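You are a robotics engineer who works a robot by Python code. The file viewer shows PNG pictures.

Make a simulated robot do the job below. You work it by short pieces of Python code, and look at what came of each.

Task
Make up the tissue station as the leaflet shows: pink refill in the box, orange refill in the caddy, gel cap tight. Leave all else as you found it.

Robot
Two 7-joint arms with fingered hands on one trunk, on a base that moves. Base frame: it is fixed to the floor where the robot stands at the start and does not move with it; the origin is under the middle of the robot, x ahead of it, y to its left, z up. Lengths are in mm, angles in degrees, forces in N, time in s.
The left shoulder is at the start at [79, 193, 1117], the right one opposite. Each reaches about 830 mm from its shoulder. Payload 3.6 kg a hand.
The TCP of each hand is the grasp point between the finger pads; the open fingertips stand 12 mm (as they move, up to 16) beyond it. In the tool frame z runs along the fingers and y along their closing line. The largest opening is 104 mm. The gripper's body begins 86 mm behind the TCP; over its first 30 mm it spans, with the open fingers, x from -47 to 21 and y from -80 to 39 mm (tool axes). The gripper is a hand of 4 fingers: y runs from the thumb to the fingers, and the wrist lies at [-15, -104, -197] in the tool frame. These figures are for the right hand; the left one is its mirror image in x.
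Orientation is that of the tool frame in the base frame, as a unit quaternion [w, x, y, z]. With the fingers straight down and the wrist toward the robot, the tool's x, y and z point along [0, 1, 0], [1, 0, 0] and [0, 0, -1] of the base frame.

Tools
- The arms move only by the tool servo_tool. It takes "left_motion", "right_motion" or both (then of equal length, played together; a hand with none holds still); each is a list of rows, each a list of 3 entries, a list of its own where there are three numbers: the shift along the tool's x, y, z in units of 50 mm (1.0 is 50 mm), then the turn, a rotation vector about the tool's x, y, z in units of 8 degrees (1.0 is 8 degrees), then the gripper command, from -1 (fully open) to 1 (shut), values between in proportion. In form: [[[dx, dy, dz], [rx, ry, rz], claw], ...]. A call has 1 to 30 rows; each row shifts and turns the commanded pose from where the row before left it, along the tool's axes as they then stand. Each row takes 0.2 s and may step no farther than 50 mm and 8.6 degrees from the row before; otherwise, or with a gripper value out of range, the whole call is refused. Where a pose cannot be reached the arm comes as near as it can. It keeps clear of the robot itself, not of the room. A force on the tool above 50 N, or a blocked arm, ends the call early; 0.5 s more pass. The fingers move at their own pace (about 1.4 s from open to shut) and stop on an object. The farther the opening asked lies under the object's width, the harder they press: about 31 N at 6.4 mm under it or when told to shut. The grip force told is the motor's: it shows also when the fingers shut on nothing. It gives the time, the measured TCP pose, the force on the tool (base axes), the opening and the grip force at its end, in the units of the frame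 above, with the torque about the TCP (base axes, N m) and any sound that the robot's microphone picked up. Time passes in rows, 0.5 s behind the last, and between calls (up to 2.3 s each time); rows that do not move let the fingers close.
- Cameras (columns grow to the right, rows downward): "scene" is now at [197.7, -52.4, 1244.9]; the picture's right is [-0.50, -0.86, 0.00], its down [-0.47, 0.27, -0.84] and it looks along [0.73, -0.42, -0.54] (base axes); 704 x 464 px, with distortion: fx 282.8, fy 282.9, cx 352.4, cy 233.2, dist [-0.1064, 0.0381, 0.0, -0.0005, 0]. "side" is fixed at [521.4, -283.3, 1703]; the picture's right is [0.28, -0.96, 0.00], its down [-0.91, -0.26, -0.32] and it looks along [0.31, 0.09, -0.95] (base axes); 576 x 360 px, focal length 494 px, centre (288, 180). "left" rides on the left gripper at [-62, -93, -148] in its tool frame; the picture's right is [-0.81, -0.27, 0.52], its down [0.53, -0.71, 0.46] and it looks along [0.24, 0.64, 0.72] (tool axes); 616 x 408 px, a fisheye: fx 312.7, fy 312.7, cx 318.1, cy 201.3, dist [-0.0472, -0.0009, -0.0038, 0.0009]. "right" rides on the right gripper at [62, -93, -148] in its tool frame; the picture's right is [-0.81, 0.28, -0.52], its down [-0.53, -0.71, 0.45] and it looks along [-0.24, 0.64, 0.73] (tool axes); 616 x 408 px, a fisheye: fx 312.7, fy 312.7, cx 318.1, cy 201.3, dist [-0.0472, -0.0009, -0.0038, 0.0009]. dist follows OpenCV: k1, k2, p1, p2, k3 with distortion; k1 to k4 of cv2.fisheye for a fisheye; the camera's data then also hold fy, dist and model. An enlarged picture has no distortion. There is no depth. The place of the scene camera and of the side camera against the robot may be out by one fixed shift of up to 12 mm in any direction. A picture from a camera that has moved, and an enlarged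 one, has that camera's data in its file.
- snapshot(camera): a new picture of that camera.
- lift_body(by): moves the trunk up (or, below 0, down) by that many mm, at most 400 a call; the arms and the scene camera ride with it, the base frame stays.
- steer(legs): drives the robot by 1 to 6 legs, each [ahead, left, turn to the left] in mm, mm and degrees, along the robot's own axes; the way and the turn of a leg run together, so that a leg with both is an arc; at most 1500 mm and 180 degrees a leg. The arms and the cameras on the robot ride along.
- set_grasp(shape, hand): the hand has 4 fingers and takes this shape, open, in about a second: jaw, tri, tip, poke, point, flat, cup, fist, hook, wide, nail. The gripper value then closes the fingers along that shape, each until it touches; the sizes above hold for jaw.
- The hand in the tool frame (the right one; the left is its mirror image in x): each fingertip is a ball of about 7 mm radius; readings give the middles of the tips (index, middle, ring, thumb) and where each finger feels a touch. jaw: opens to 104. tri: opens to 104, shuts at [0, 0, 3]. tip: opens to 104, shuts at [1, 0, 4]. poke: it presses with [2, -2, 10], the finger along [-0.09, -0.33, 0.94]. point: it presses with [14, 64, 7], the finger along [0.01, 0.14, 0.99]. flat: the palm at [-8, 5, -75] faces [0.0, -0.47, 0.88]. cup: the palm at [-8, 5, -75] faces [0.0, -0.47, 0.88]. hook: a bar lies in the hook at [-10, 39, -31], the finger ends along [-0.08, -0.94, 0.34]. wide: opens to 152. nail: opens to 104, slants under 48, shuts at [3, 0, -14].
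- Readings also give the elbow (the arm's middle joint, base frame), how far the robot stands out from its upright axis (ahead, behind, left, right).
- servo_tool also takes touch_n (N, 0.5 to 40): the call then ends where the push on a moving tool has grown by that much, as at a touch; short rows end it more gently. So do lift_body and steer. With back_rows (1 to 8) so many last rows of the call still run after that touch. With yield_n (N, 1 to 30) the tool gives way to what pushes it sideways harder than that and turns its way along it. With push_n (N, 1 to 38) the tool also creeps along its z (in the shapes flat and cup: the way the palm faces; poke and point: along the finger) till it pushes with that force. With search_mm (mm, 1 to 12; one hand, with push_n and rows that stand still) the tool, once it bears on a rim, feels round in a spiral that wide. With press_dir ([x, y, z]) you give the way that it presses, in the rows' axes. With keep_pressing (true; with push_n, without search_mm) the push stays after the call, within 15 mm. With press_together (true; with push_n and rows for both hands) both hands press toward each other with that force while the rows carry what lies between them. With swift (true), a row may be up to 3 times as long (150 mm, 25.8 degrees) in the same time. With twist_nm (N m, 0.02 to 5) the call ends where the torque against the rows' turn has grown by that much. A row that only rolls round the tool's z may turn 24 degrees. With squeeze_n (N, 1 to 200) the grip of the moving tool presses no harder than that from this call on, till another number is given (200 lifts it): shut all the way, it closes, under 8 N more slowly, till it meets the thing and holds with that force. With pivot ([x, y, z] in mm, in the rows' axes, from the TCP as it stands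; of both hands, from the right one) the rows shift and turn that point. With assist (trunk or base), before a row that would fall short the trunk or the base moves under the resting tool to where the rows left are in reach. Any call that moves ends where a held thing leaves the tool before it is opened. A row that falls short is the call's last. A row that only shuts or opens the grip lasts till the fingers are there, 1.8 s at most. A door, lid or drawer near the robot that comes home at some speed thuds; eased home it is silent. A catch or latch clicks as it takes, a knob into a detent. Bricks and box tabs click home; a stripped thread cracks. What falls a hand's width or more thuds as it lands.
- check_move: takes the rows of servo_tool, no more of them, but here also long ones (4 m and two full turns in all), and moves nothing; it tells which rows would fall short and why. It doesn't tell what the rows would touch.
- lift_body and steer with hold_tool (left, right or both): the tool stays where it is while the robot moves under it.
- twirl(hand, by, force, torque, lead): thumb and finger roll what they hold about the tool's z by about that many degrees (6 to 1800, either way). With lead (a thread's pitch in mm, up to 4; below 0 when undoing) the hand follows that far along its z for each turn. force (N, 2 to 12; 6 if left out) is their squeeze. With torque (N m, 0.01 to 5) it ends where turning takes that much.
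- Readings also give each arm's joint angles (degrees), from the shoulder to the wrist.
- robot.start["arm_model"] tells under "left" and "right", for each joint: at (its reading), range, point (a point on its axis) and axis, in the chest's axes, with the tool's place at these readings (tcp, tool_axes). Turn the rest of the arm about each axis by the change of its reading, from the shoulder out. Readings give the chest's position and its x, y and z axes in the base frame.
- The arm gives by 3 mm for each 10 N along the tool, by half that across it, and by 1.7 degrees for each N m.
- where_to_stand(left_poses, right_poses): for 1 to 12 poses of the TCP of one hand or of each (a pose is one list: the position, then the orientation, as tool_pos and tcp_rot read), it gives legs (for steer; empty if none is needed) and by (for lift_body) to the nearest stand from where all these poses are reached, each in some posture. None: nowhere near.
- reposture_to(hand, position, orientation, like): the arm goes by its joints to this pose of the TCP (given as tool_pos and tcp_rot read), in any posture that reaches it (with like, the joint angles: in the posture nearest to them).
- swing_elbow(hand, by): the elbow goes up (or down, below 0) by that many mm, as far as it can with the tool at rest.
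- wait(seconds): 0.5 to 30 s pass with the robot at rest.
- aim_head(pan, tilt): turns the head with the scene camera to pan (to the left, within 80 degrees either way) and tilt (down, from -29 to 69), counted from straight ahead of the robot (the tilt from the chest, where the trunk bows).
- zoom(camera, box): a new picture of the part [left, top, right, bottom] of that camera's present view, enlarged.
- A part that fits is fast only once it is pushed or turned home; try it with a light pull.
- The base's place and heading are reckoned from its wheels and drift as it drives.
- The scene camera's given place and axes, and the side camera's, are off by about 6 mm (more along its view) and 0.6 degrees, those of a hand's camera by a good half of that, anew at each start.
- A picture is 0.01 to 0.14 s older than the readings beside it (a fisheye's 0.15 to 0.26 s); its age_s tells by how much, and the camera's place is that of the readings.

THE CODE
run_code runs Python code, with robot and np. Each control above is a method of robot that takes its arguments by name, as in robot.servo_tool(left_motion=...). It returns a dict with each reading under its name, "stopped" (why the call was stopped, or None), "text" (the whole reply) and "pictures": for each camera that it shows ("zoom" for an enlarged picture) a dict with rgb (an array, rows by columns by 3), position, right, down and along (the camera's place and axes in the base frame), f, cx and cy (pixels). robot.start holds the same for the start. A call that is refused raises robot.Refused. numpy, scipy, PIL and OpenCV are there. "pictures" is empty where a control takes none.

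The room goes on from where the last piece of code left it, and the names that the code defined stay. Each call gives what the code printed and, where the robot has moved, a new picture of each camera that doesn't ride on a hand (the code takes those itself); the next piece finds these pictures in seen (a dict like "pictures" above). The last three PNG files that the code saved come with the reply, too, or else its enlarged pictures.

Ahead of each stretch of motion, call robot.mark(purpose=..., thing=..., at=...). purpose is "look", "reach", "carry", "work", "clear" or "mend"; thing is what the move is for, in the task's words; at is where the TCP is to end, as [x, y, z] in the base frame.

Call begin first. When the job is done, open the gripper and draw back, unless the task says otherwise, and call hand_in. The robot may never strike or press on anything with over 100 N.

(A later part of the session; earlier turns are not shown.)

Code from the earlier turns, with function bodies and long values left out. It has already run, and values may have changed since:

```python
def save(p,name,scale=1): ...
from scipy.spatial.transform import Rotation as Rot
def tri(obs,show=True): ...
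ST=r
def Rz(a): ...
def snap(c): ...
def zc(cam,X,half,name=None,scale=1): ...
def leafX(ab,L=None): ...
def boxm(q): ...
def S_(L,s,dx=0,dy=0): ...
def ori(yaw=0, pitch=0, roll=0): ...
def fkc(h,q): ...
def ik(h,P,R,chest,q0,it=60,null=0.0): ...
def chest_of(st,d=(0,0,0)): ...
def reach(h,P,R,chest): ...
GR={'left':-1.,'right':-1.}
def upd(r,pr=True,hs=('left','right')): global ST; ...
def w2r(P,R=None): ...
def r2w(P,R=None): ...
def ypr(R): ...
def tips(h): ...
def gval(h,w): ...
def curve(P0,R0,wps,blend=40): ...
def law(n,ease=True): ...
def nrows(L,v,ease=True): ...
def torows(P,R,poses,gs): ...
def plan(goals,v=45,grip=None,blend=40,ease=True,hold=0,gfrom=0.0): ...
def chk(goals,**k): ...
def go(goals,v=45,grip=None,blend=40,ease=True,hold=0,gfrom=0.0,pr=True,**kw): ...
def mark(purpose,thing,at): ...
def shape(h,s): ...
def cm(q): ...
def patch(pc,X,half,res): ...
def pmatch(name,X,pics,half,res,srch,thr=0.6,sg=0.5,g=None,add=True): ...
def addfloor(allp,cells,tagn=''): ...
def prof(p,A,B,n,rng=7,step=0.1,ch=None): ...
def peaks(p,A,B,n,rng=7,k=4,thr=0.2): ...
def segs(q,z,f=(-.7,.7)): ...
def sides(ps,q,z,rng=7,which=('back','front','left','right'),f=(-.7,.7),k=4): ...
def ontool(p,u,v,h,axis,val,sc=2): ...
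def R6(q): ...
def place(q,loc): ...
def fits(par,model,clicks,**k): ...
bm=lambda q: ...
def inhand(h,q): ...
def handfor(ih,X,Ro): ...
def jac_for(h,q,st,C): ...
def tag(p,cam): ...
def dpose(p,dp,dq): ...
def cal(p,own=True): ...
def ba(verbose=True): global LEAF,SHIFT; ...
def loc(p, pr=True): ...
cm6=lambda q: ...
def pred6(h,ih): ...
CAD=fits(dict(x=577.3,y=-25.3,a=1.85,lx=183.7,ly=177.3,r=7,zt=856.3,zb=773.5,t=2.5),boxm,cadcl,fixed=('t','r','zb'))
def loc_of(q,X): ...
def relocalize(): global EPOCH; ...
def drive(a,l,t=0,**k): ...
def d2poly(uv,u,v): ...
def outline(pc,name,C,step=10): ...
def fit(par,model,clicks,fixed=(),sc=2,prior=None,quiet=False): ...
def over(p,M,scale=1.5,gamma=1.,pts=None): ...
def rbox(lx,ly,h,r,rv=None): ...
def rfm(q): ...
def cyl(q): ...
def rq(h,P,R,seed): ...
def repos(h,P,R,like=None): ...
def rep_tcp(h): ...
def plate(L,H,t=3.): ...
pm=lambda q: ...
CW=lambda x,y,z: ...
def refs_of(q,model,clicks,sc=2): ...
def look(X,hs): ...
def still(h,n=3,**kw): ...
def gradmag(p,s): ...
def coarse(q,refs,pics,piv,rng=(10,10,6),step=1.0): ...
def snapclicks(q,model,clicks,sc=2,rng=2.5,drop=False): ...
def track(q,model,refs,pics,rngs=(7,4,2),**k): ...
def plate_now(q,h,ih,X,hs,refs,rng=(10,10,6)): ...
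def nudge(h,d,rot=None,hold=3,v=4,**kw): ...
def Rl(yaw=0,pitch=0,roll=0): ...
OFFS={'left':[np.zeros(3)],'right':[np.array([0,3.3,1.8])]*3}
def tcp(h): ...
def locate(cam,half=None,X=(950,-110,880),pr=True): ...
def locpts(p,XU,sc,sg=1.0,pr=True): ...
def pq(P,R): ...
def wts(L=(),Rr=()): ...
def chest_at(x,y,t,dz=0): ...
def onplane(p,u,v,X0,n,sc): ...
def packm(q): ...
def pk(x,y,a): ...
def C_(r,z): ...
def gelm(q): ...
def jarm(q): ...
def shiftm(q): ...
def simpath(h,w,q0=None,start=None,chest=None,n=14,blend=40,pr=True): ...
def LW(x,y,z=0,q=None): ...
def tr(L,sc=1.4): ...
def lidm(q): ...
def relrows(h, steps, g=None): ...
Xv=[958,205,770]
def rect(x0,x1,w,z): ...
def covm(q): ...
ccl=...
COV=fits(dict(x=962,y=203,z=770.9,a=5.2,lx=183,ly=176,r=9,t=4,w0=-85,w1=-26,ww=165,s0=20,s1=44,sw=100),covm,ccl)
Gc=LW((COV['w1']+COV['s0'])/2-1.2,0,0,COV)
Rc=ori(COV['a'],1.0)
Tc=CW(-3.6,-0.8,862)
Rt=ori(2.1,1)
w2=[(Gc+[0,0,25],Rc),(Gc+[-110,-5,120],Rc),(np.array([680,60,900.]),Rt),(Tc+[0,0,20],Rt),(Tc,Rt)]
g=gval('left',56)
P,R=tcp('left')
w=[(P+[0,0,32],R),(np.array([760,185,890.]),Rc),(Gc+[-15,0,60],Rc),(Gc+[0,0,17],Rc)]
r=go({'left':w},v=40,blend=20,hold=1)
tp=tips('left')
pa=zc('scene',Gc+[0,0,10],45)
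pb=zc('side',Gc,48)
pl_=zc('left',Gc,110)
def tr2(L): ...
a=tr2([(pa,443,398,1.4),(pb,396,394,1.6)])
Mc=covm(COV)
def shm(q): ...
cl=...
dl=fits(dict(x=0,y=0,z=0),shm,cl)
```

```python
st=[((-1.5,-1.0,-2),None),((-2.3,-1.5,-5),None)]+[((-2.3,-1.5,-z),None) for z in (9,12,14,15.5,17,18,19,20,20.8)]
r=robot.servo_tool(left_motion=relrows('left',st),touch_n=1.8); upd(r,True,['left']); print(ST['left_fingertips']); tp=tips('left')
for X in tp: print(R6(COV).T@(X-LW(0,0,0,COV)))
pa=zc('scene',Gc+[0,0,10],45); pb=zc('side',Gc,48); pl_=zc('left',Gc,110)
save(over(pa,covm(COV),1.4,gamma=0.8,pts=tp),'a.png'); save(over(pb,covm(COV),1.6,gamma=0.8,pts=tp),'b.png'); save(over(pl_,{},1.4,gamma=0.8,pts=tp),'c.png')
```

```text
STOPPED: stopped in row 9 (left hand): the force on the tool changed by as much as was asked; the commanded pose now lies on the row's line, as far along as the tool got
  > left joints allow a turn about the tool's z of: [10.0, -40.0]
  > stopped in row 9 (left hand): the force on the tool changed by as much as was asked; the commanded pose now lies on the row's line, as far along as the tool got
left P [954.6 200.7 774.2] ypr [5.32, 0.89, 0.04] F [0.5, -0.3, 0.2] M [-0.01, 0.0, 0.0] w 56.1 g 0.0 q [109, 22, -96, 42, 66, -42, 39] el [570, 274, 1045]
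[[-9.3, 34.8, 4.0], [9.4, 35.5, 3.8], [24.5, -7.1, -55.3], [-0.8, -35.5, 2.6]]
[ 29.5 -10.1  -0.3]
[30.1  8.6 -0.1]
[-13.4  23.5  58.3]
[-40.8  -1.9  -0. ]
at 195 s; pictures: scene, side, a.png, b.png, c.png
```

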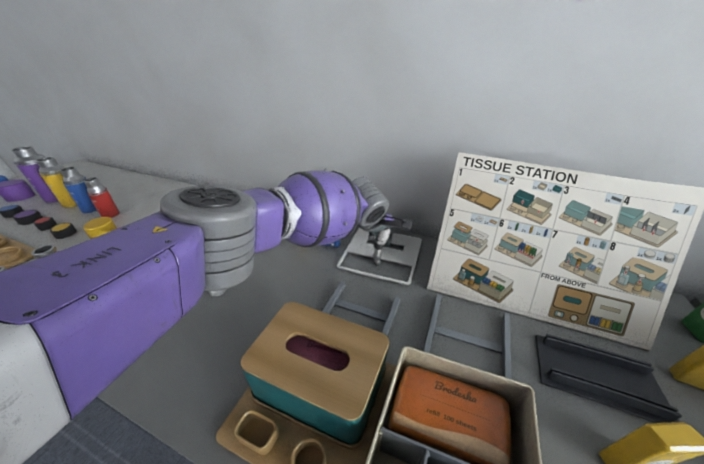

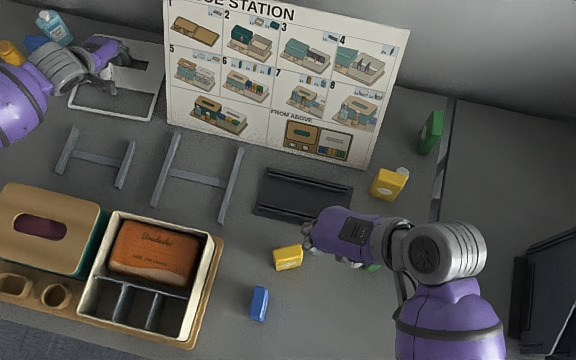

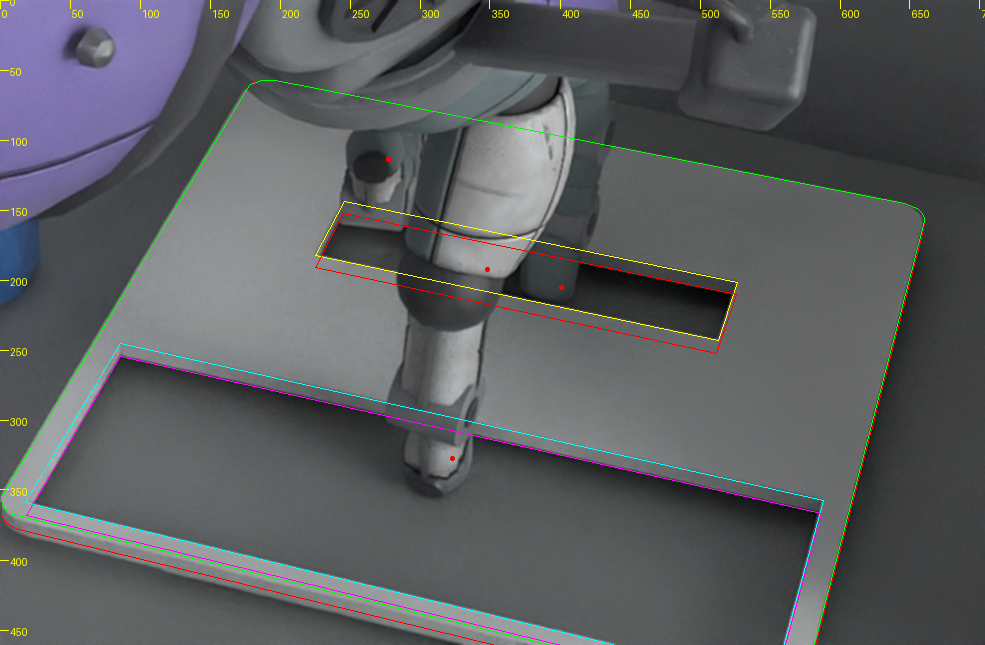

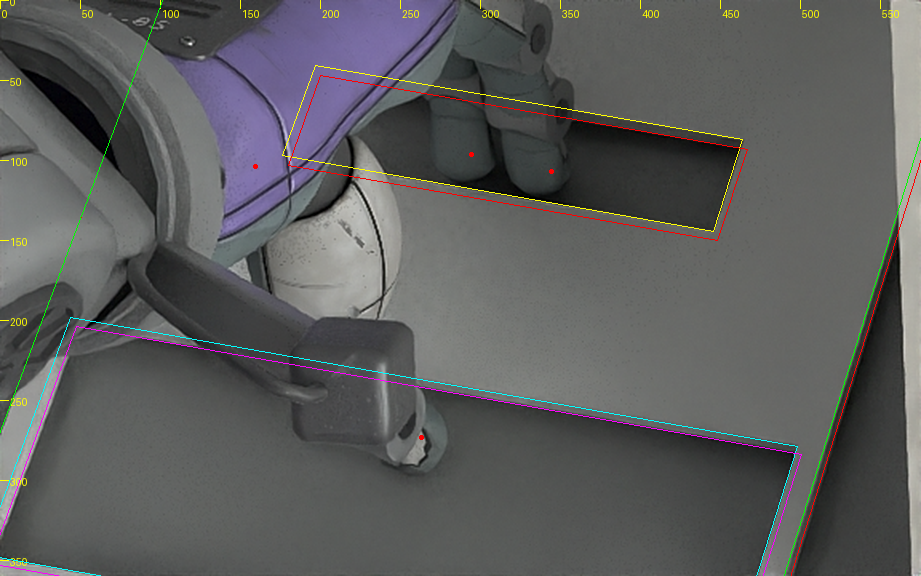

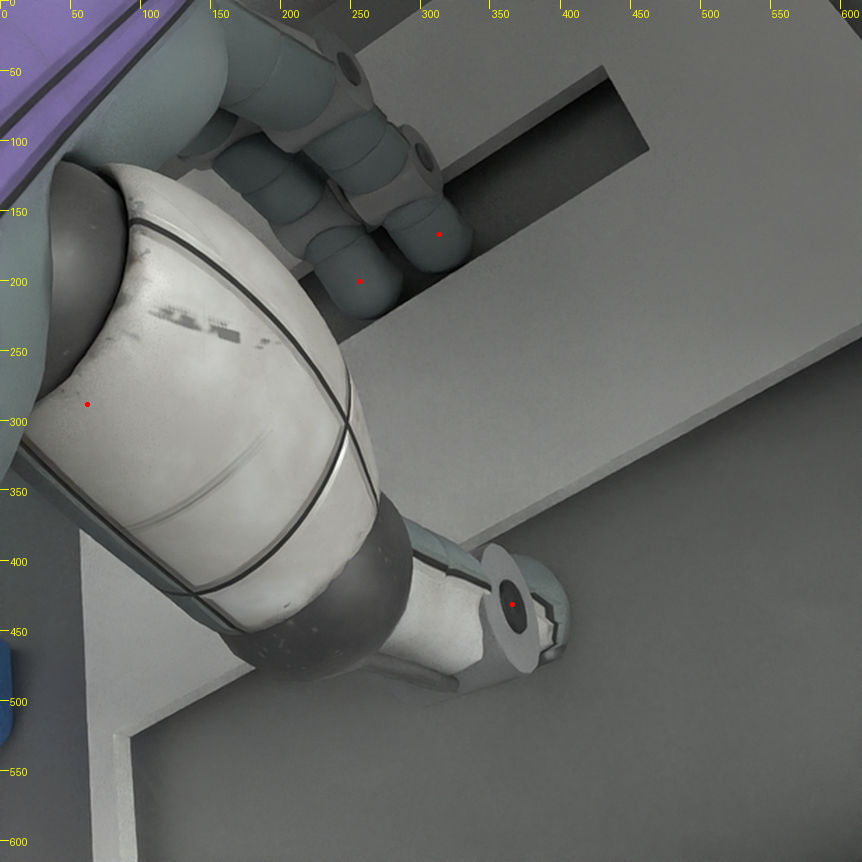

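```python
r=robot.servo_tool(left_motion=[[[0,0,0],[0,0,0],GR['left']]]*4,push_n=2); upd(r,True,['left']); print(ST['left_fingertips']); tp=tips('left')
for X in tp: print(R6(COV).T@(X-LW(0,0,0,COV)))
pb=zc('side',Gc,48); pl_=zc('left',Gc,110)
save(over(pb,covm(COV),1.6,gamma=0.8,pts=tp),'b.png'); save(over(pl_,{},1.4,gamma=0.8,pts=tp),'c.png')
```

```text
> left joints allow a turn about the tool's z of: [10.0, -40.0]
left P [954.6 200.7 774. ] ypr [5.32, 0.89, 0.04] F [-0.1, -0.7, 2.4] M [-0.03, 0.09, 0.01] w 55.7 g 0.1 q [109, 22, -96, 42, 66, -42, 39] el [570, 274, 1045]
    left_mean force [0.11, 0.15, 1.56]
    left_touch [None, None, None, [-4.5, -40.1, 12.0]]
[[-9.3, 34.8, 4.0], [9.4, 35.5, 3.8], [24.5, -7.1, -55.3], [-0.8, -35.5, 2.6]]
[ 29.5 -10.1  -0.5]
[30.1  8.6 -0.3]
[-13.4  23.5  58.1]
[-40.8  -1.9  -0.2]
at 196 s; pictures: scene, side, b.png, c.png
```

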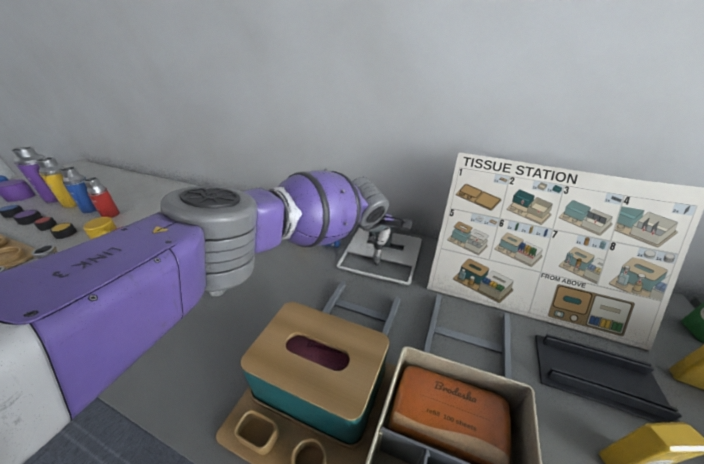

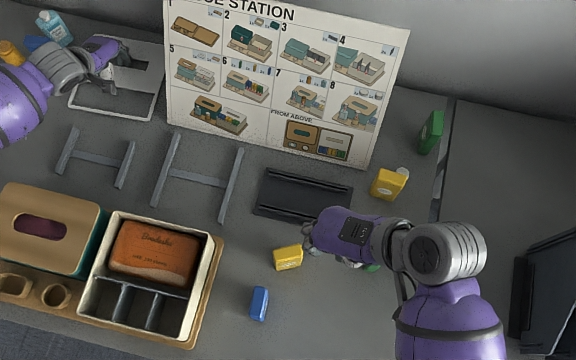

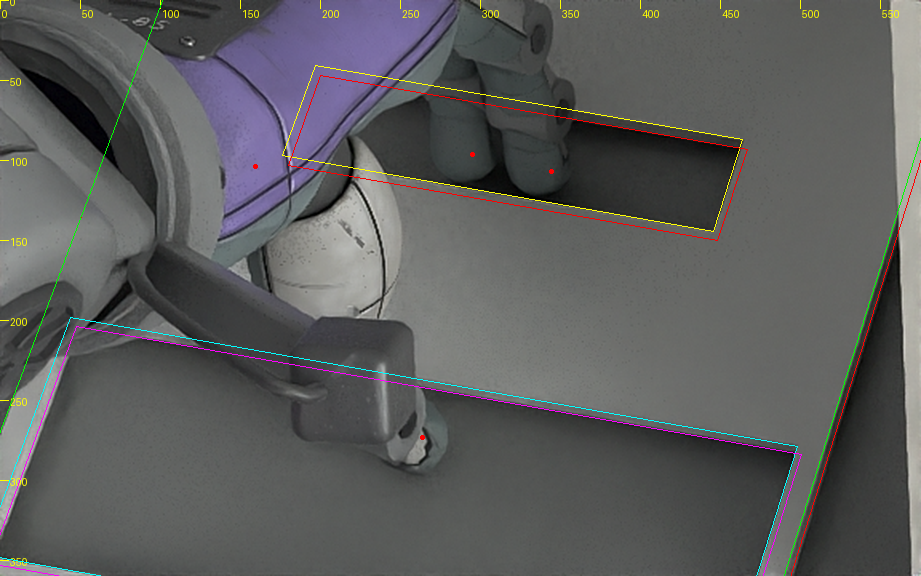

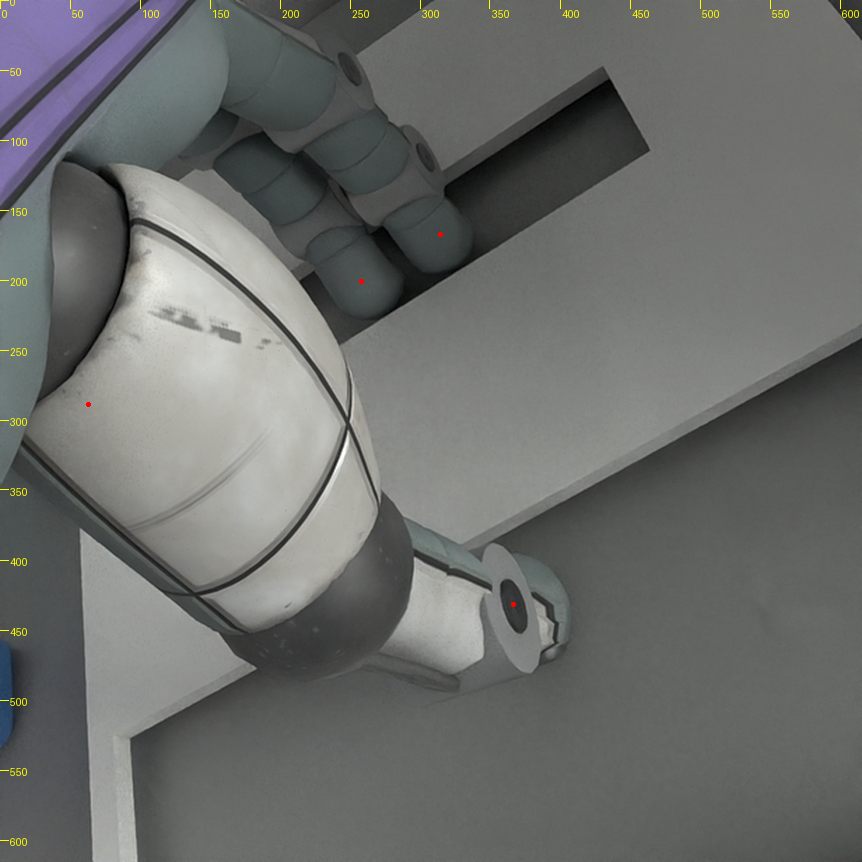

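```python
Q=Rot.from_euler('y',1.4,degrees=True).as_matrix()
rows=relrows('left',[((0.3,0,-1.1),Q),((0.3,0,-1.1),Q)])
r=robot.servo_tool(left_motion=rows); upd(r,True,['left'])
r=robot.servo_tool(left_motion=[[[0,0,0],[0,0,0],1]]+[[[0,0,0],[0,0,0],1]]*2,squeeze_n=8,push_n=2.5); GR['left']=1; upd(r,True,['left']); print(ST['left_fingertips']); tp=tips('left')
for X in tp: print(R6(COV).T@(X-LW(0,0,0,COV)))
pa=zc('scene',Xv,55); pb=zc('side',Xv,70); pl_=zc('left',Gc,110)
save(over(pa,covm(COV),1.4,gamma=0.8,pts=tp),'a.png'); save(over(pb,covm(COV),1.6,gamma=0.8,pts=tp),'b.png'); save(over(pl_,{},1.4,gamma=0.8,pts=tp),'c.png')
```

```text
> left joints allow a turn about the tool's z of: [10.0, -30.0]
left P [955.2 199.9 773.7] ypr [5.24, -0.07, 0.25] F [-0.3, 0.8, 4.2] M [-0.01, -0.14, 0.0] w 55.1 g 0.0 q [109, 20, -95, 38, 69, -42, 35] el [575, 268, 1045]
    left_touch [[-13.1, 36.0, 11.8], [11.2, 33.3, 12.1], None, None]
  > left joints allow a turn about the tool's z of: [10.0, -30.0]
left P [954.8 199.8 773.6] ypr [5.24, -0.23, 0.25] F [0.2, 0.4, 2.1] M [0.03, -0.05, -0.04] w 43.9 g 8.1 q [109, 20, -95, 39, 68, -42, 36] el [573, 267, 1046]
    left_mean force [0.04, 0.01, 2.47]
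    left_touch [[-9.5, 24.5, 4.6], [10.2, 25.1, 5.6], None, [-0.4, -25.2, 2.4]]
[[-8.4, 28.6, 3.9], [8.8, 27.4, 4.4], [25.7, -7.3, -63.5], [-0.5, -29.8, 3.0]]
[ 23.3 -10.2  -1.5]
[22.1  7.  -1.9]
[-12.4  23.5  66.2]
[-35.1  -2.4  -0.3]
at 198 s; pictures: scene, side, a.png, b.png, c.png
```

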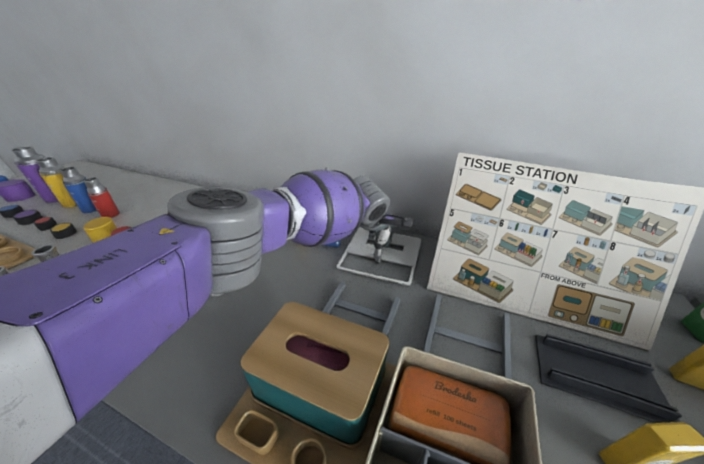

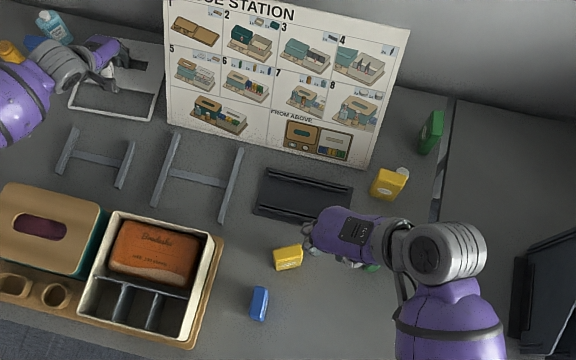

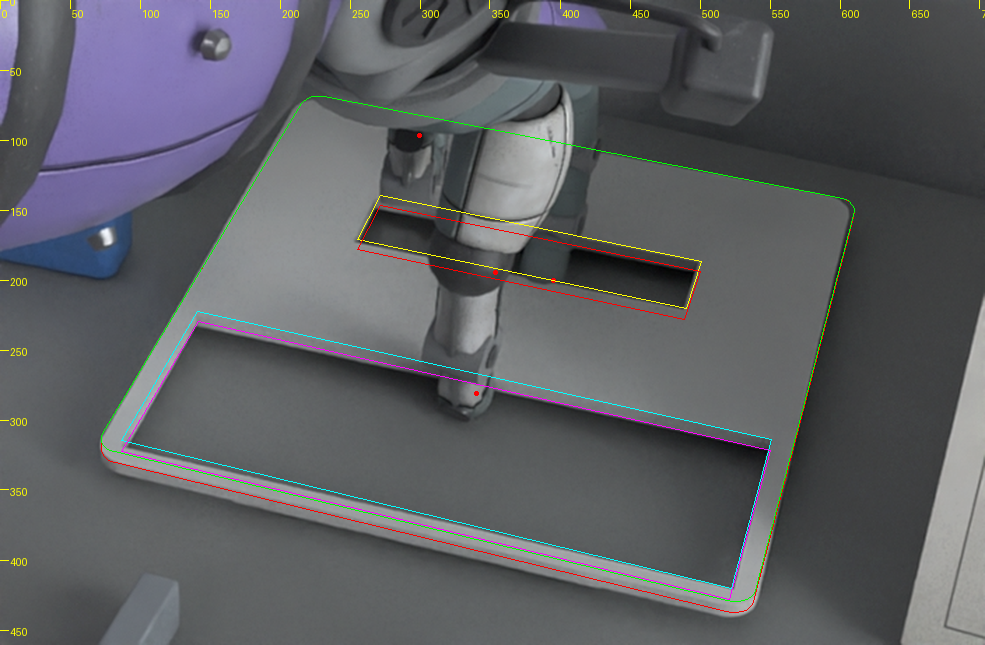

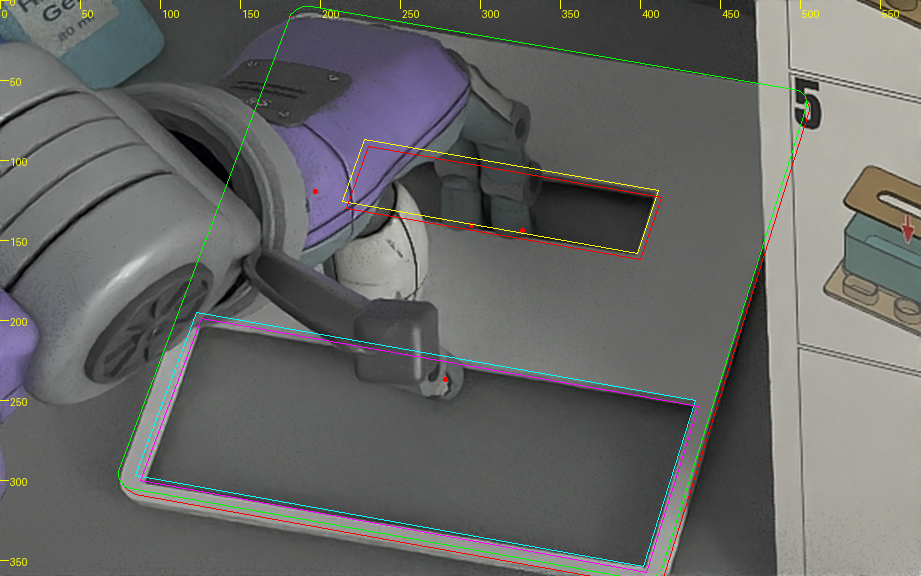

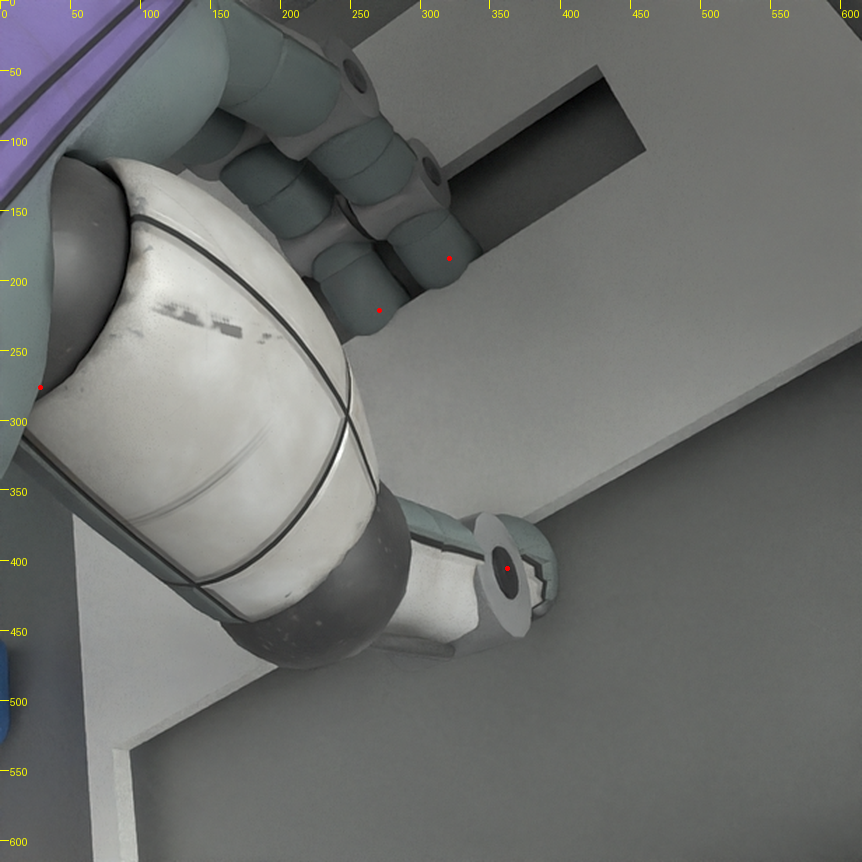

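```python
CREF=refs_of(COV,covm,ccl)
CFIX=('lx','ly','r','t','w0','w1','ww','s0','s1','sw')
mark('carry','white cover',CW(-3.6,-0.8,862).tolist())
st=[((0,0,z),None) for z in (2,6,11,14,14,14)]
r=robot.servo_tool(left_motion=relrows('left',st)); upd(r,True,['left']); print(ST['left_fingertips']); tp=tips('left')
q=dict(COV,x=COV['x']-2,z=COV['z']+13,b=0,c=0)
pa=zc('scene',Xv,55); pb=zc('side',Xv,70); pl_=zc('left',Gc,110)
save(over(pa,covm(q),1.4,gamma=0.8,pts=tp),'a.png'); save(over(pb,covm(q),1.6,gamma=0.8,pts=tp),'b.png'); save(over(pl_,{},1.4,gamma=0.8,pts=tp),'c.png')
```

```text
> left joints allow a turn about the tool's z of: [20.0, -30.0]
left P [955.  201.9 786. ] ypr [5.16, -0.32, 0.18] F [0.3, -0.4, -0.6] M [-0.01, 0.01, -0.03] w 43.8 g 8.2 q [110, 22, -95, 41, 68, -44, 36] el [575, 271, 1052]
    left_mean force [0.31, 0.01, -0.89]
    left_touch [[-8.0, 23.7, 4.5], [8.8, 23.1, 3.8], None, [-0.3, -23.8, 2.9]]
[[-8.4, 28.6, 3.9], [8.8, 28.8, 4.3], [25.1, -5.1, -66.1], [-0.5, -29.8, 3.0]]
at 200 s; pictures: scene, side, a.png, b.png, c.png
```

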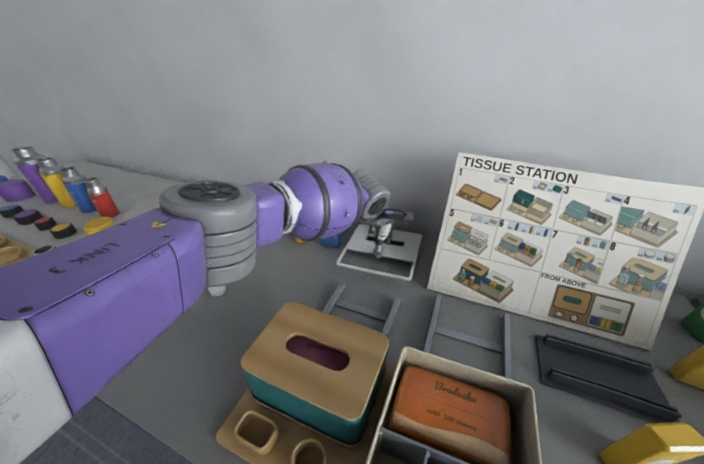

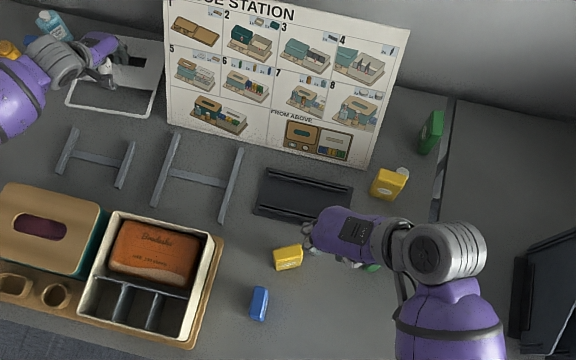

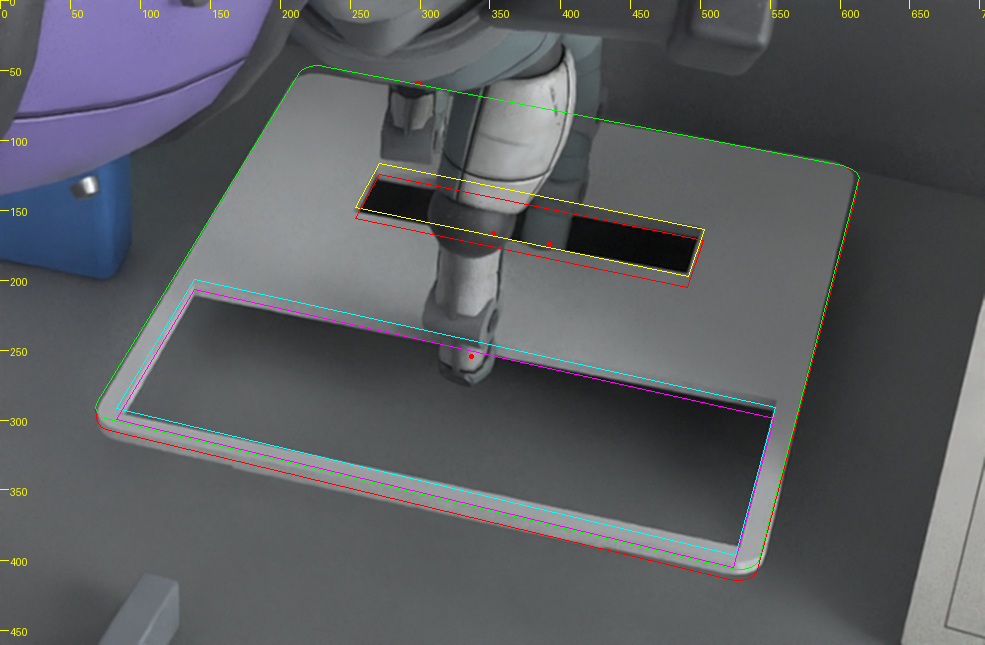

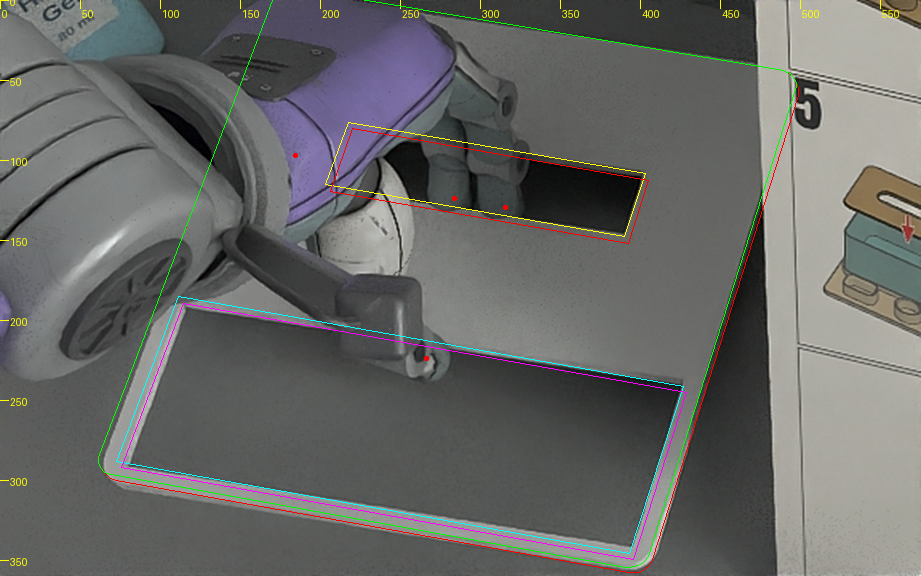

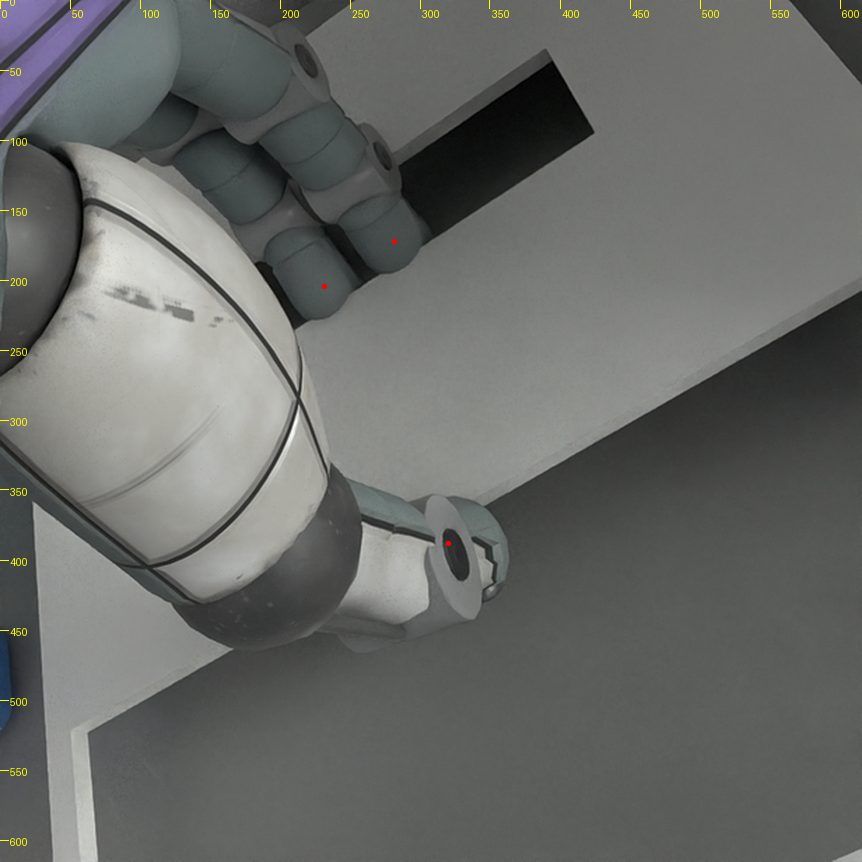

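```python
q=track(q,covm,CREF,[pa,pb],rngs=(8,4,2),fixed=CFIX); COVq=q; IHC=inhand('left',q)
P,R=tcp('left')
CADX=np.array([CAD['x']+0.4,CAD['y']-0.8])
Ph,Rh=handfor(IHC,[CADX[0],CADX[1],875],Rz(CAD['a'])); print(Ph,ypr(Rh))
w=[(P+[-15,2,28],R),(np.array([830,195,897.]),Rh),(np.array([690,75,899.]),Rh),(Ph+[8,6,16],Rh),(Ph,Rh)]
chk({'left':w+[(Ph-[0,0,17],Rh)]})
```

```text
x=957.95(0.2) y=202.43(0.1) z=783.63(0.2) a=5.92(0.1) b=0.38(0.1) c=-0.82(0.1) | res rms 0.92 max 2.3
edges found 67 of 75
[574.5 -26.4 877.4] [1.32, 0.05, 1.01]
14 rows: every row is in reach
left fingertips at the last pose, as now bent (base frame): [[602.0, -35.0, 855.0], [602.0, -18.0, 855.0], [567.0, -4.0, 925.0], [543.0, -29.0, 856.0]]
at 200 s; pictures: scene, side
```

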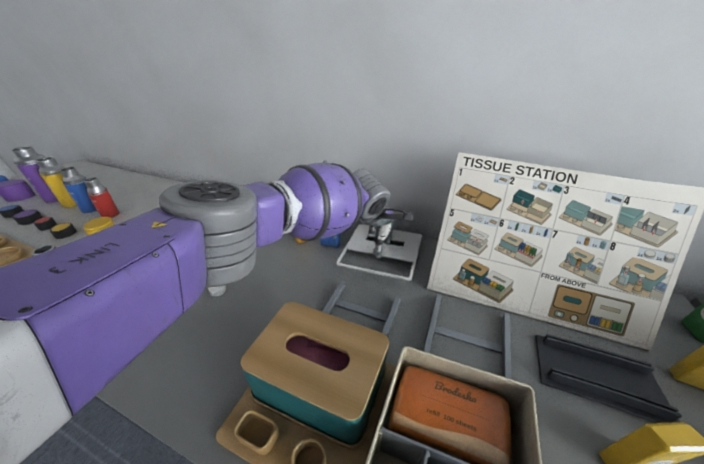

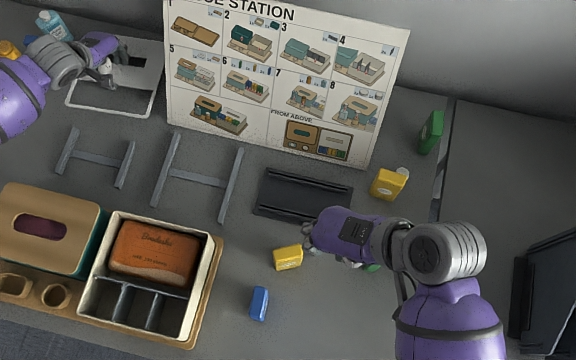

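```python
K1=zc('side',[577,-25,850],85); K2=zc('right',[577,-25,850],110); K3=zc('scene',[600,-25,850],100)
save(over(K1,boxm(CAD),1.8,gamma=0.9),'a.png'); save(over(K2,boxm(CAD),1.5),'b.png'); save(over(K3,boxm(CAD),1.4),'c.png')
```

```text
at 200 s; pictures: a.png, b.png, c.png
```

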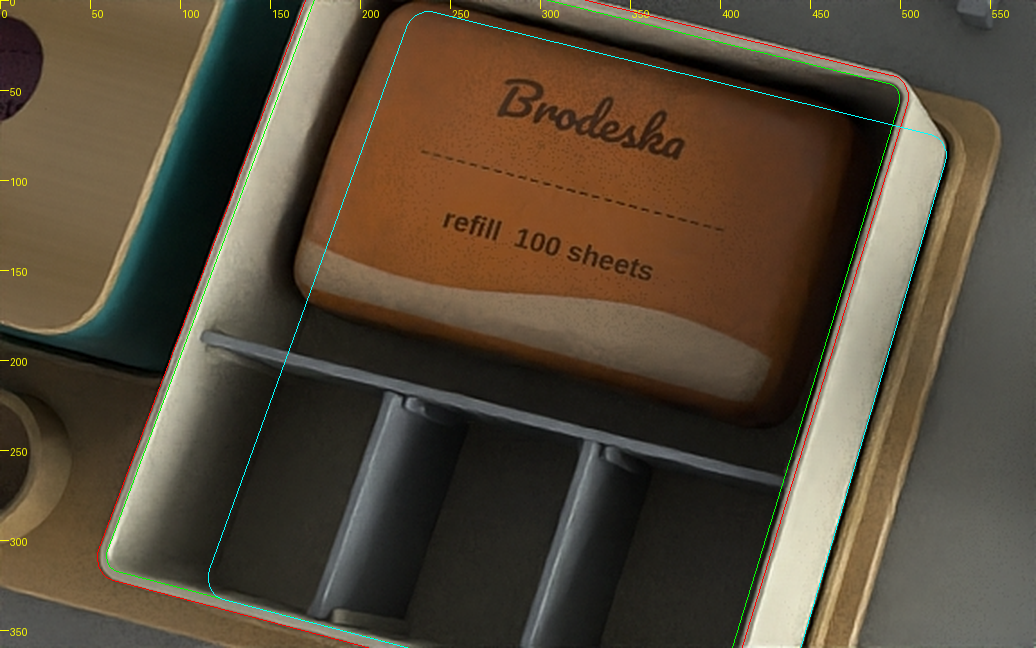

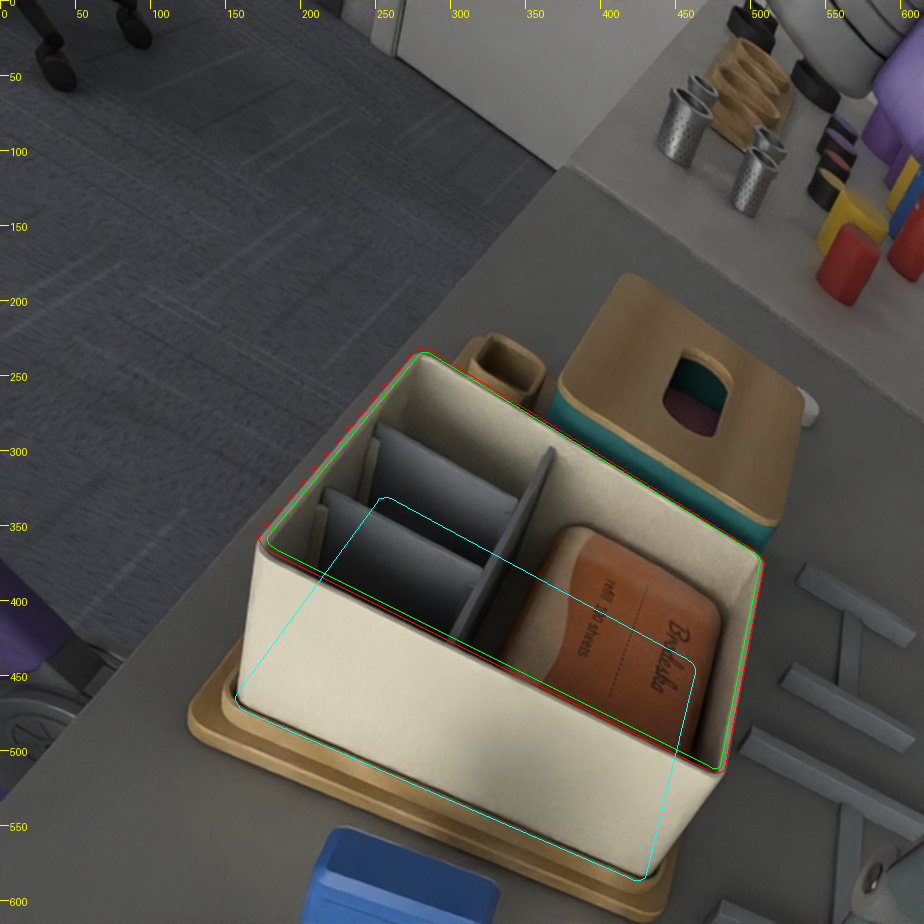

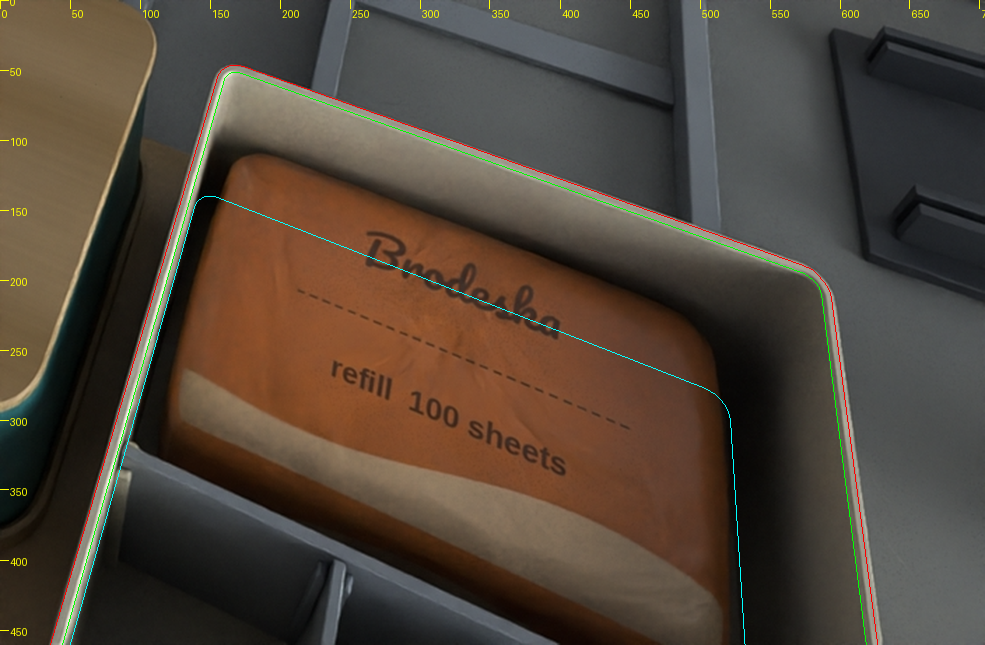

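```python
K4=zc('side',[577,-25,850],110); K5=zc('side',[490,-25,850],50)
sides([K1,K4,K3,K2],CAD,CAD['zt'],rng=5,f=(-.6,.2))
print(CAD)
```

```text
back  side  slope  0.18 [(-2.6, 36), (0.7, -101)]
back  side  slope  0.18 [(-2.5, 26), (0.6, -79)]
back  scene slope  0.68 [(-3.4, 29), (0.3, -90)]
back  right slope  0.35 [(-3.2, 15), (0.2, -50)]
front side  slope  0.03 [(-3.3, 74), (-0.3, -55)]
front right slope  0.37 [(-4.2, 23), (-2.9, 25), (-0.8, -57), (4.7, -20)]
left  side  slope  0.41 [(-3.5, 36), (-2.2, -90), (-0.2, -142)]
left  side  slope  0.41 [(-3.6, 27), (-2.2, -67), (-0.1, -105)]
left  scene slope  0.06 [(-4.1, 107), (-2.8, 95), (-1.8, -115), (0.4, -156)]
left  right slope  1.85 [(-3.1, -41)]
right side  slope -0.20 [(-1.0, 115), (1.3, 84)]
right side  slope -0.20 [(-1.0, 98), (1.2, 75)]
right scene slope  0.42 [(-2.4, 37), (-1.1, 100), (0.5, 32), (1.1, -132)]
right right slope -1.15 [(1.6, 59), (3.8, 39)]
{'x': np.float64(577.0969680344041), 'y': np.float64(-25.253314012298688), 'a': np.float64(2.085277194824267), 'lx': np.float64(183.711482492888), 'ly': np.float64(176.5172651068208), 'r': 7, 'zt': np.float64(856.1301797054502), 'zb': 773.5, 't': 2.5}
at 200 s; pictures: 861_zoom.png, 863_zoom.png
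```

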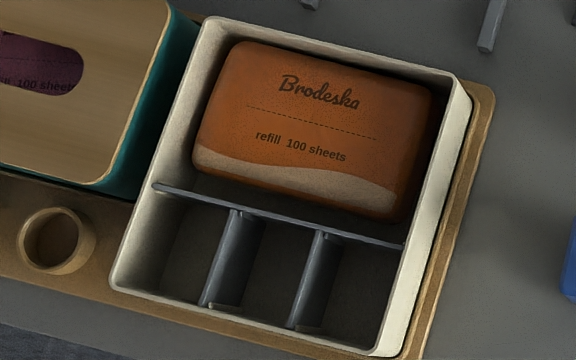

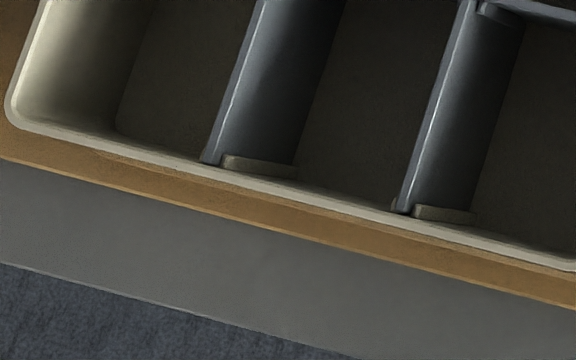

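```python
CAD2=dict(CAD,x=CAD['x']+0.45,y=CAD['y']-0.7,lx=184.0,ly=177.7)
r=go({'left':w},v=34,blend=30,hold=1); print(ST['left_fingertips'])
q=dict(COVq); q.update(pred6('left',IHC))
Xk=[577,-26,865]
pb=zc('side',Xk,105); pd=zc('right',Xk,115); pa=zc('scene',Xk,130); pl_=cal(snap('left'))
def Mcov(q): 
    M=covm(q); M={k:M[k] for k in ('H','win','slot')}; M['cad']=boxm(CAD2)['top']; return M
save(over(pb,Mcov(q),1.9,gamma=0.9),'a.png'); save(over(pd,Mcov(q),1.6),'b.png'); save(over(pa,Mcov(q),1.3),'c.png')
```

```text
> left joints allow a turn about the tool's z of: [80.0, -50.0]
left P [575.7 -26.9 876.9] ypr [1.51, 0.01, 0.97] F [0.3, 0.0, -0.8] M [0.0, -0.01, -0.02] w 43.9 g 7.7 q [127, 15, -103, 136, 54, -100, 123] el [590, 235, 1131]
    left_touch [[-10.2, 22.7, 4.1], [8.8, 23.4, 4.2], None, [-0.2, -25.5, 3.3]]
[[-8.7, 28.7, 4.2], [8.7, 27.9, 4.1], [25.3, -4.3, -66.4], [-0.5, -29.8, 3.0]]
at 204 s; pictures: scene, side, a.png, b.png, c.png
```

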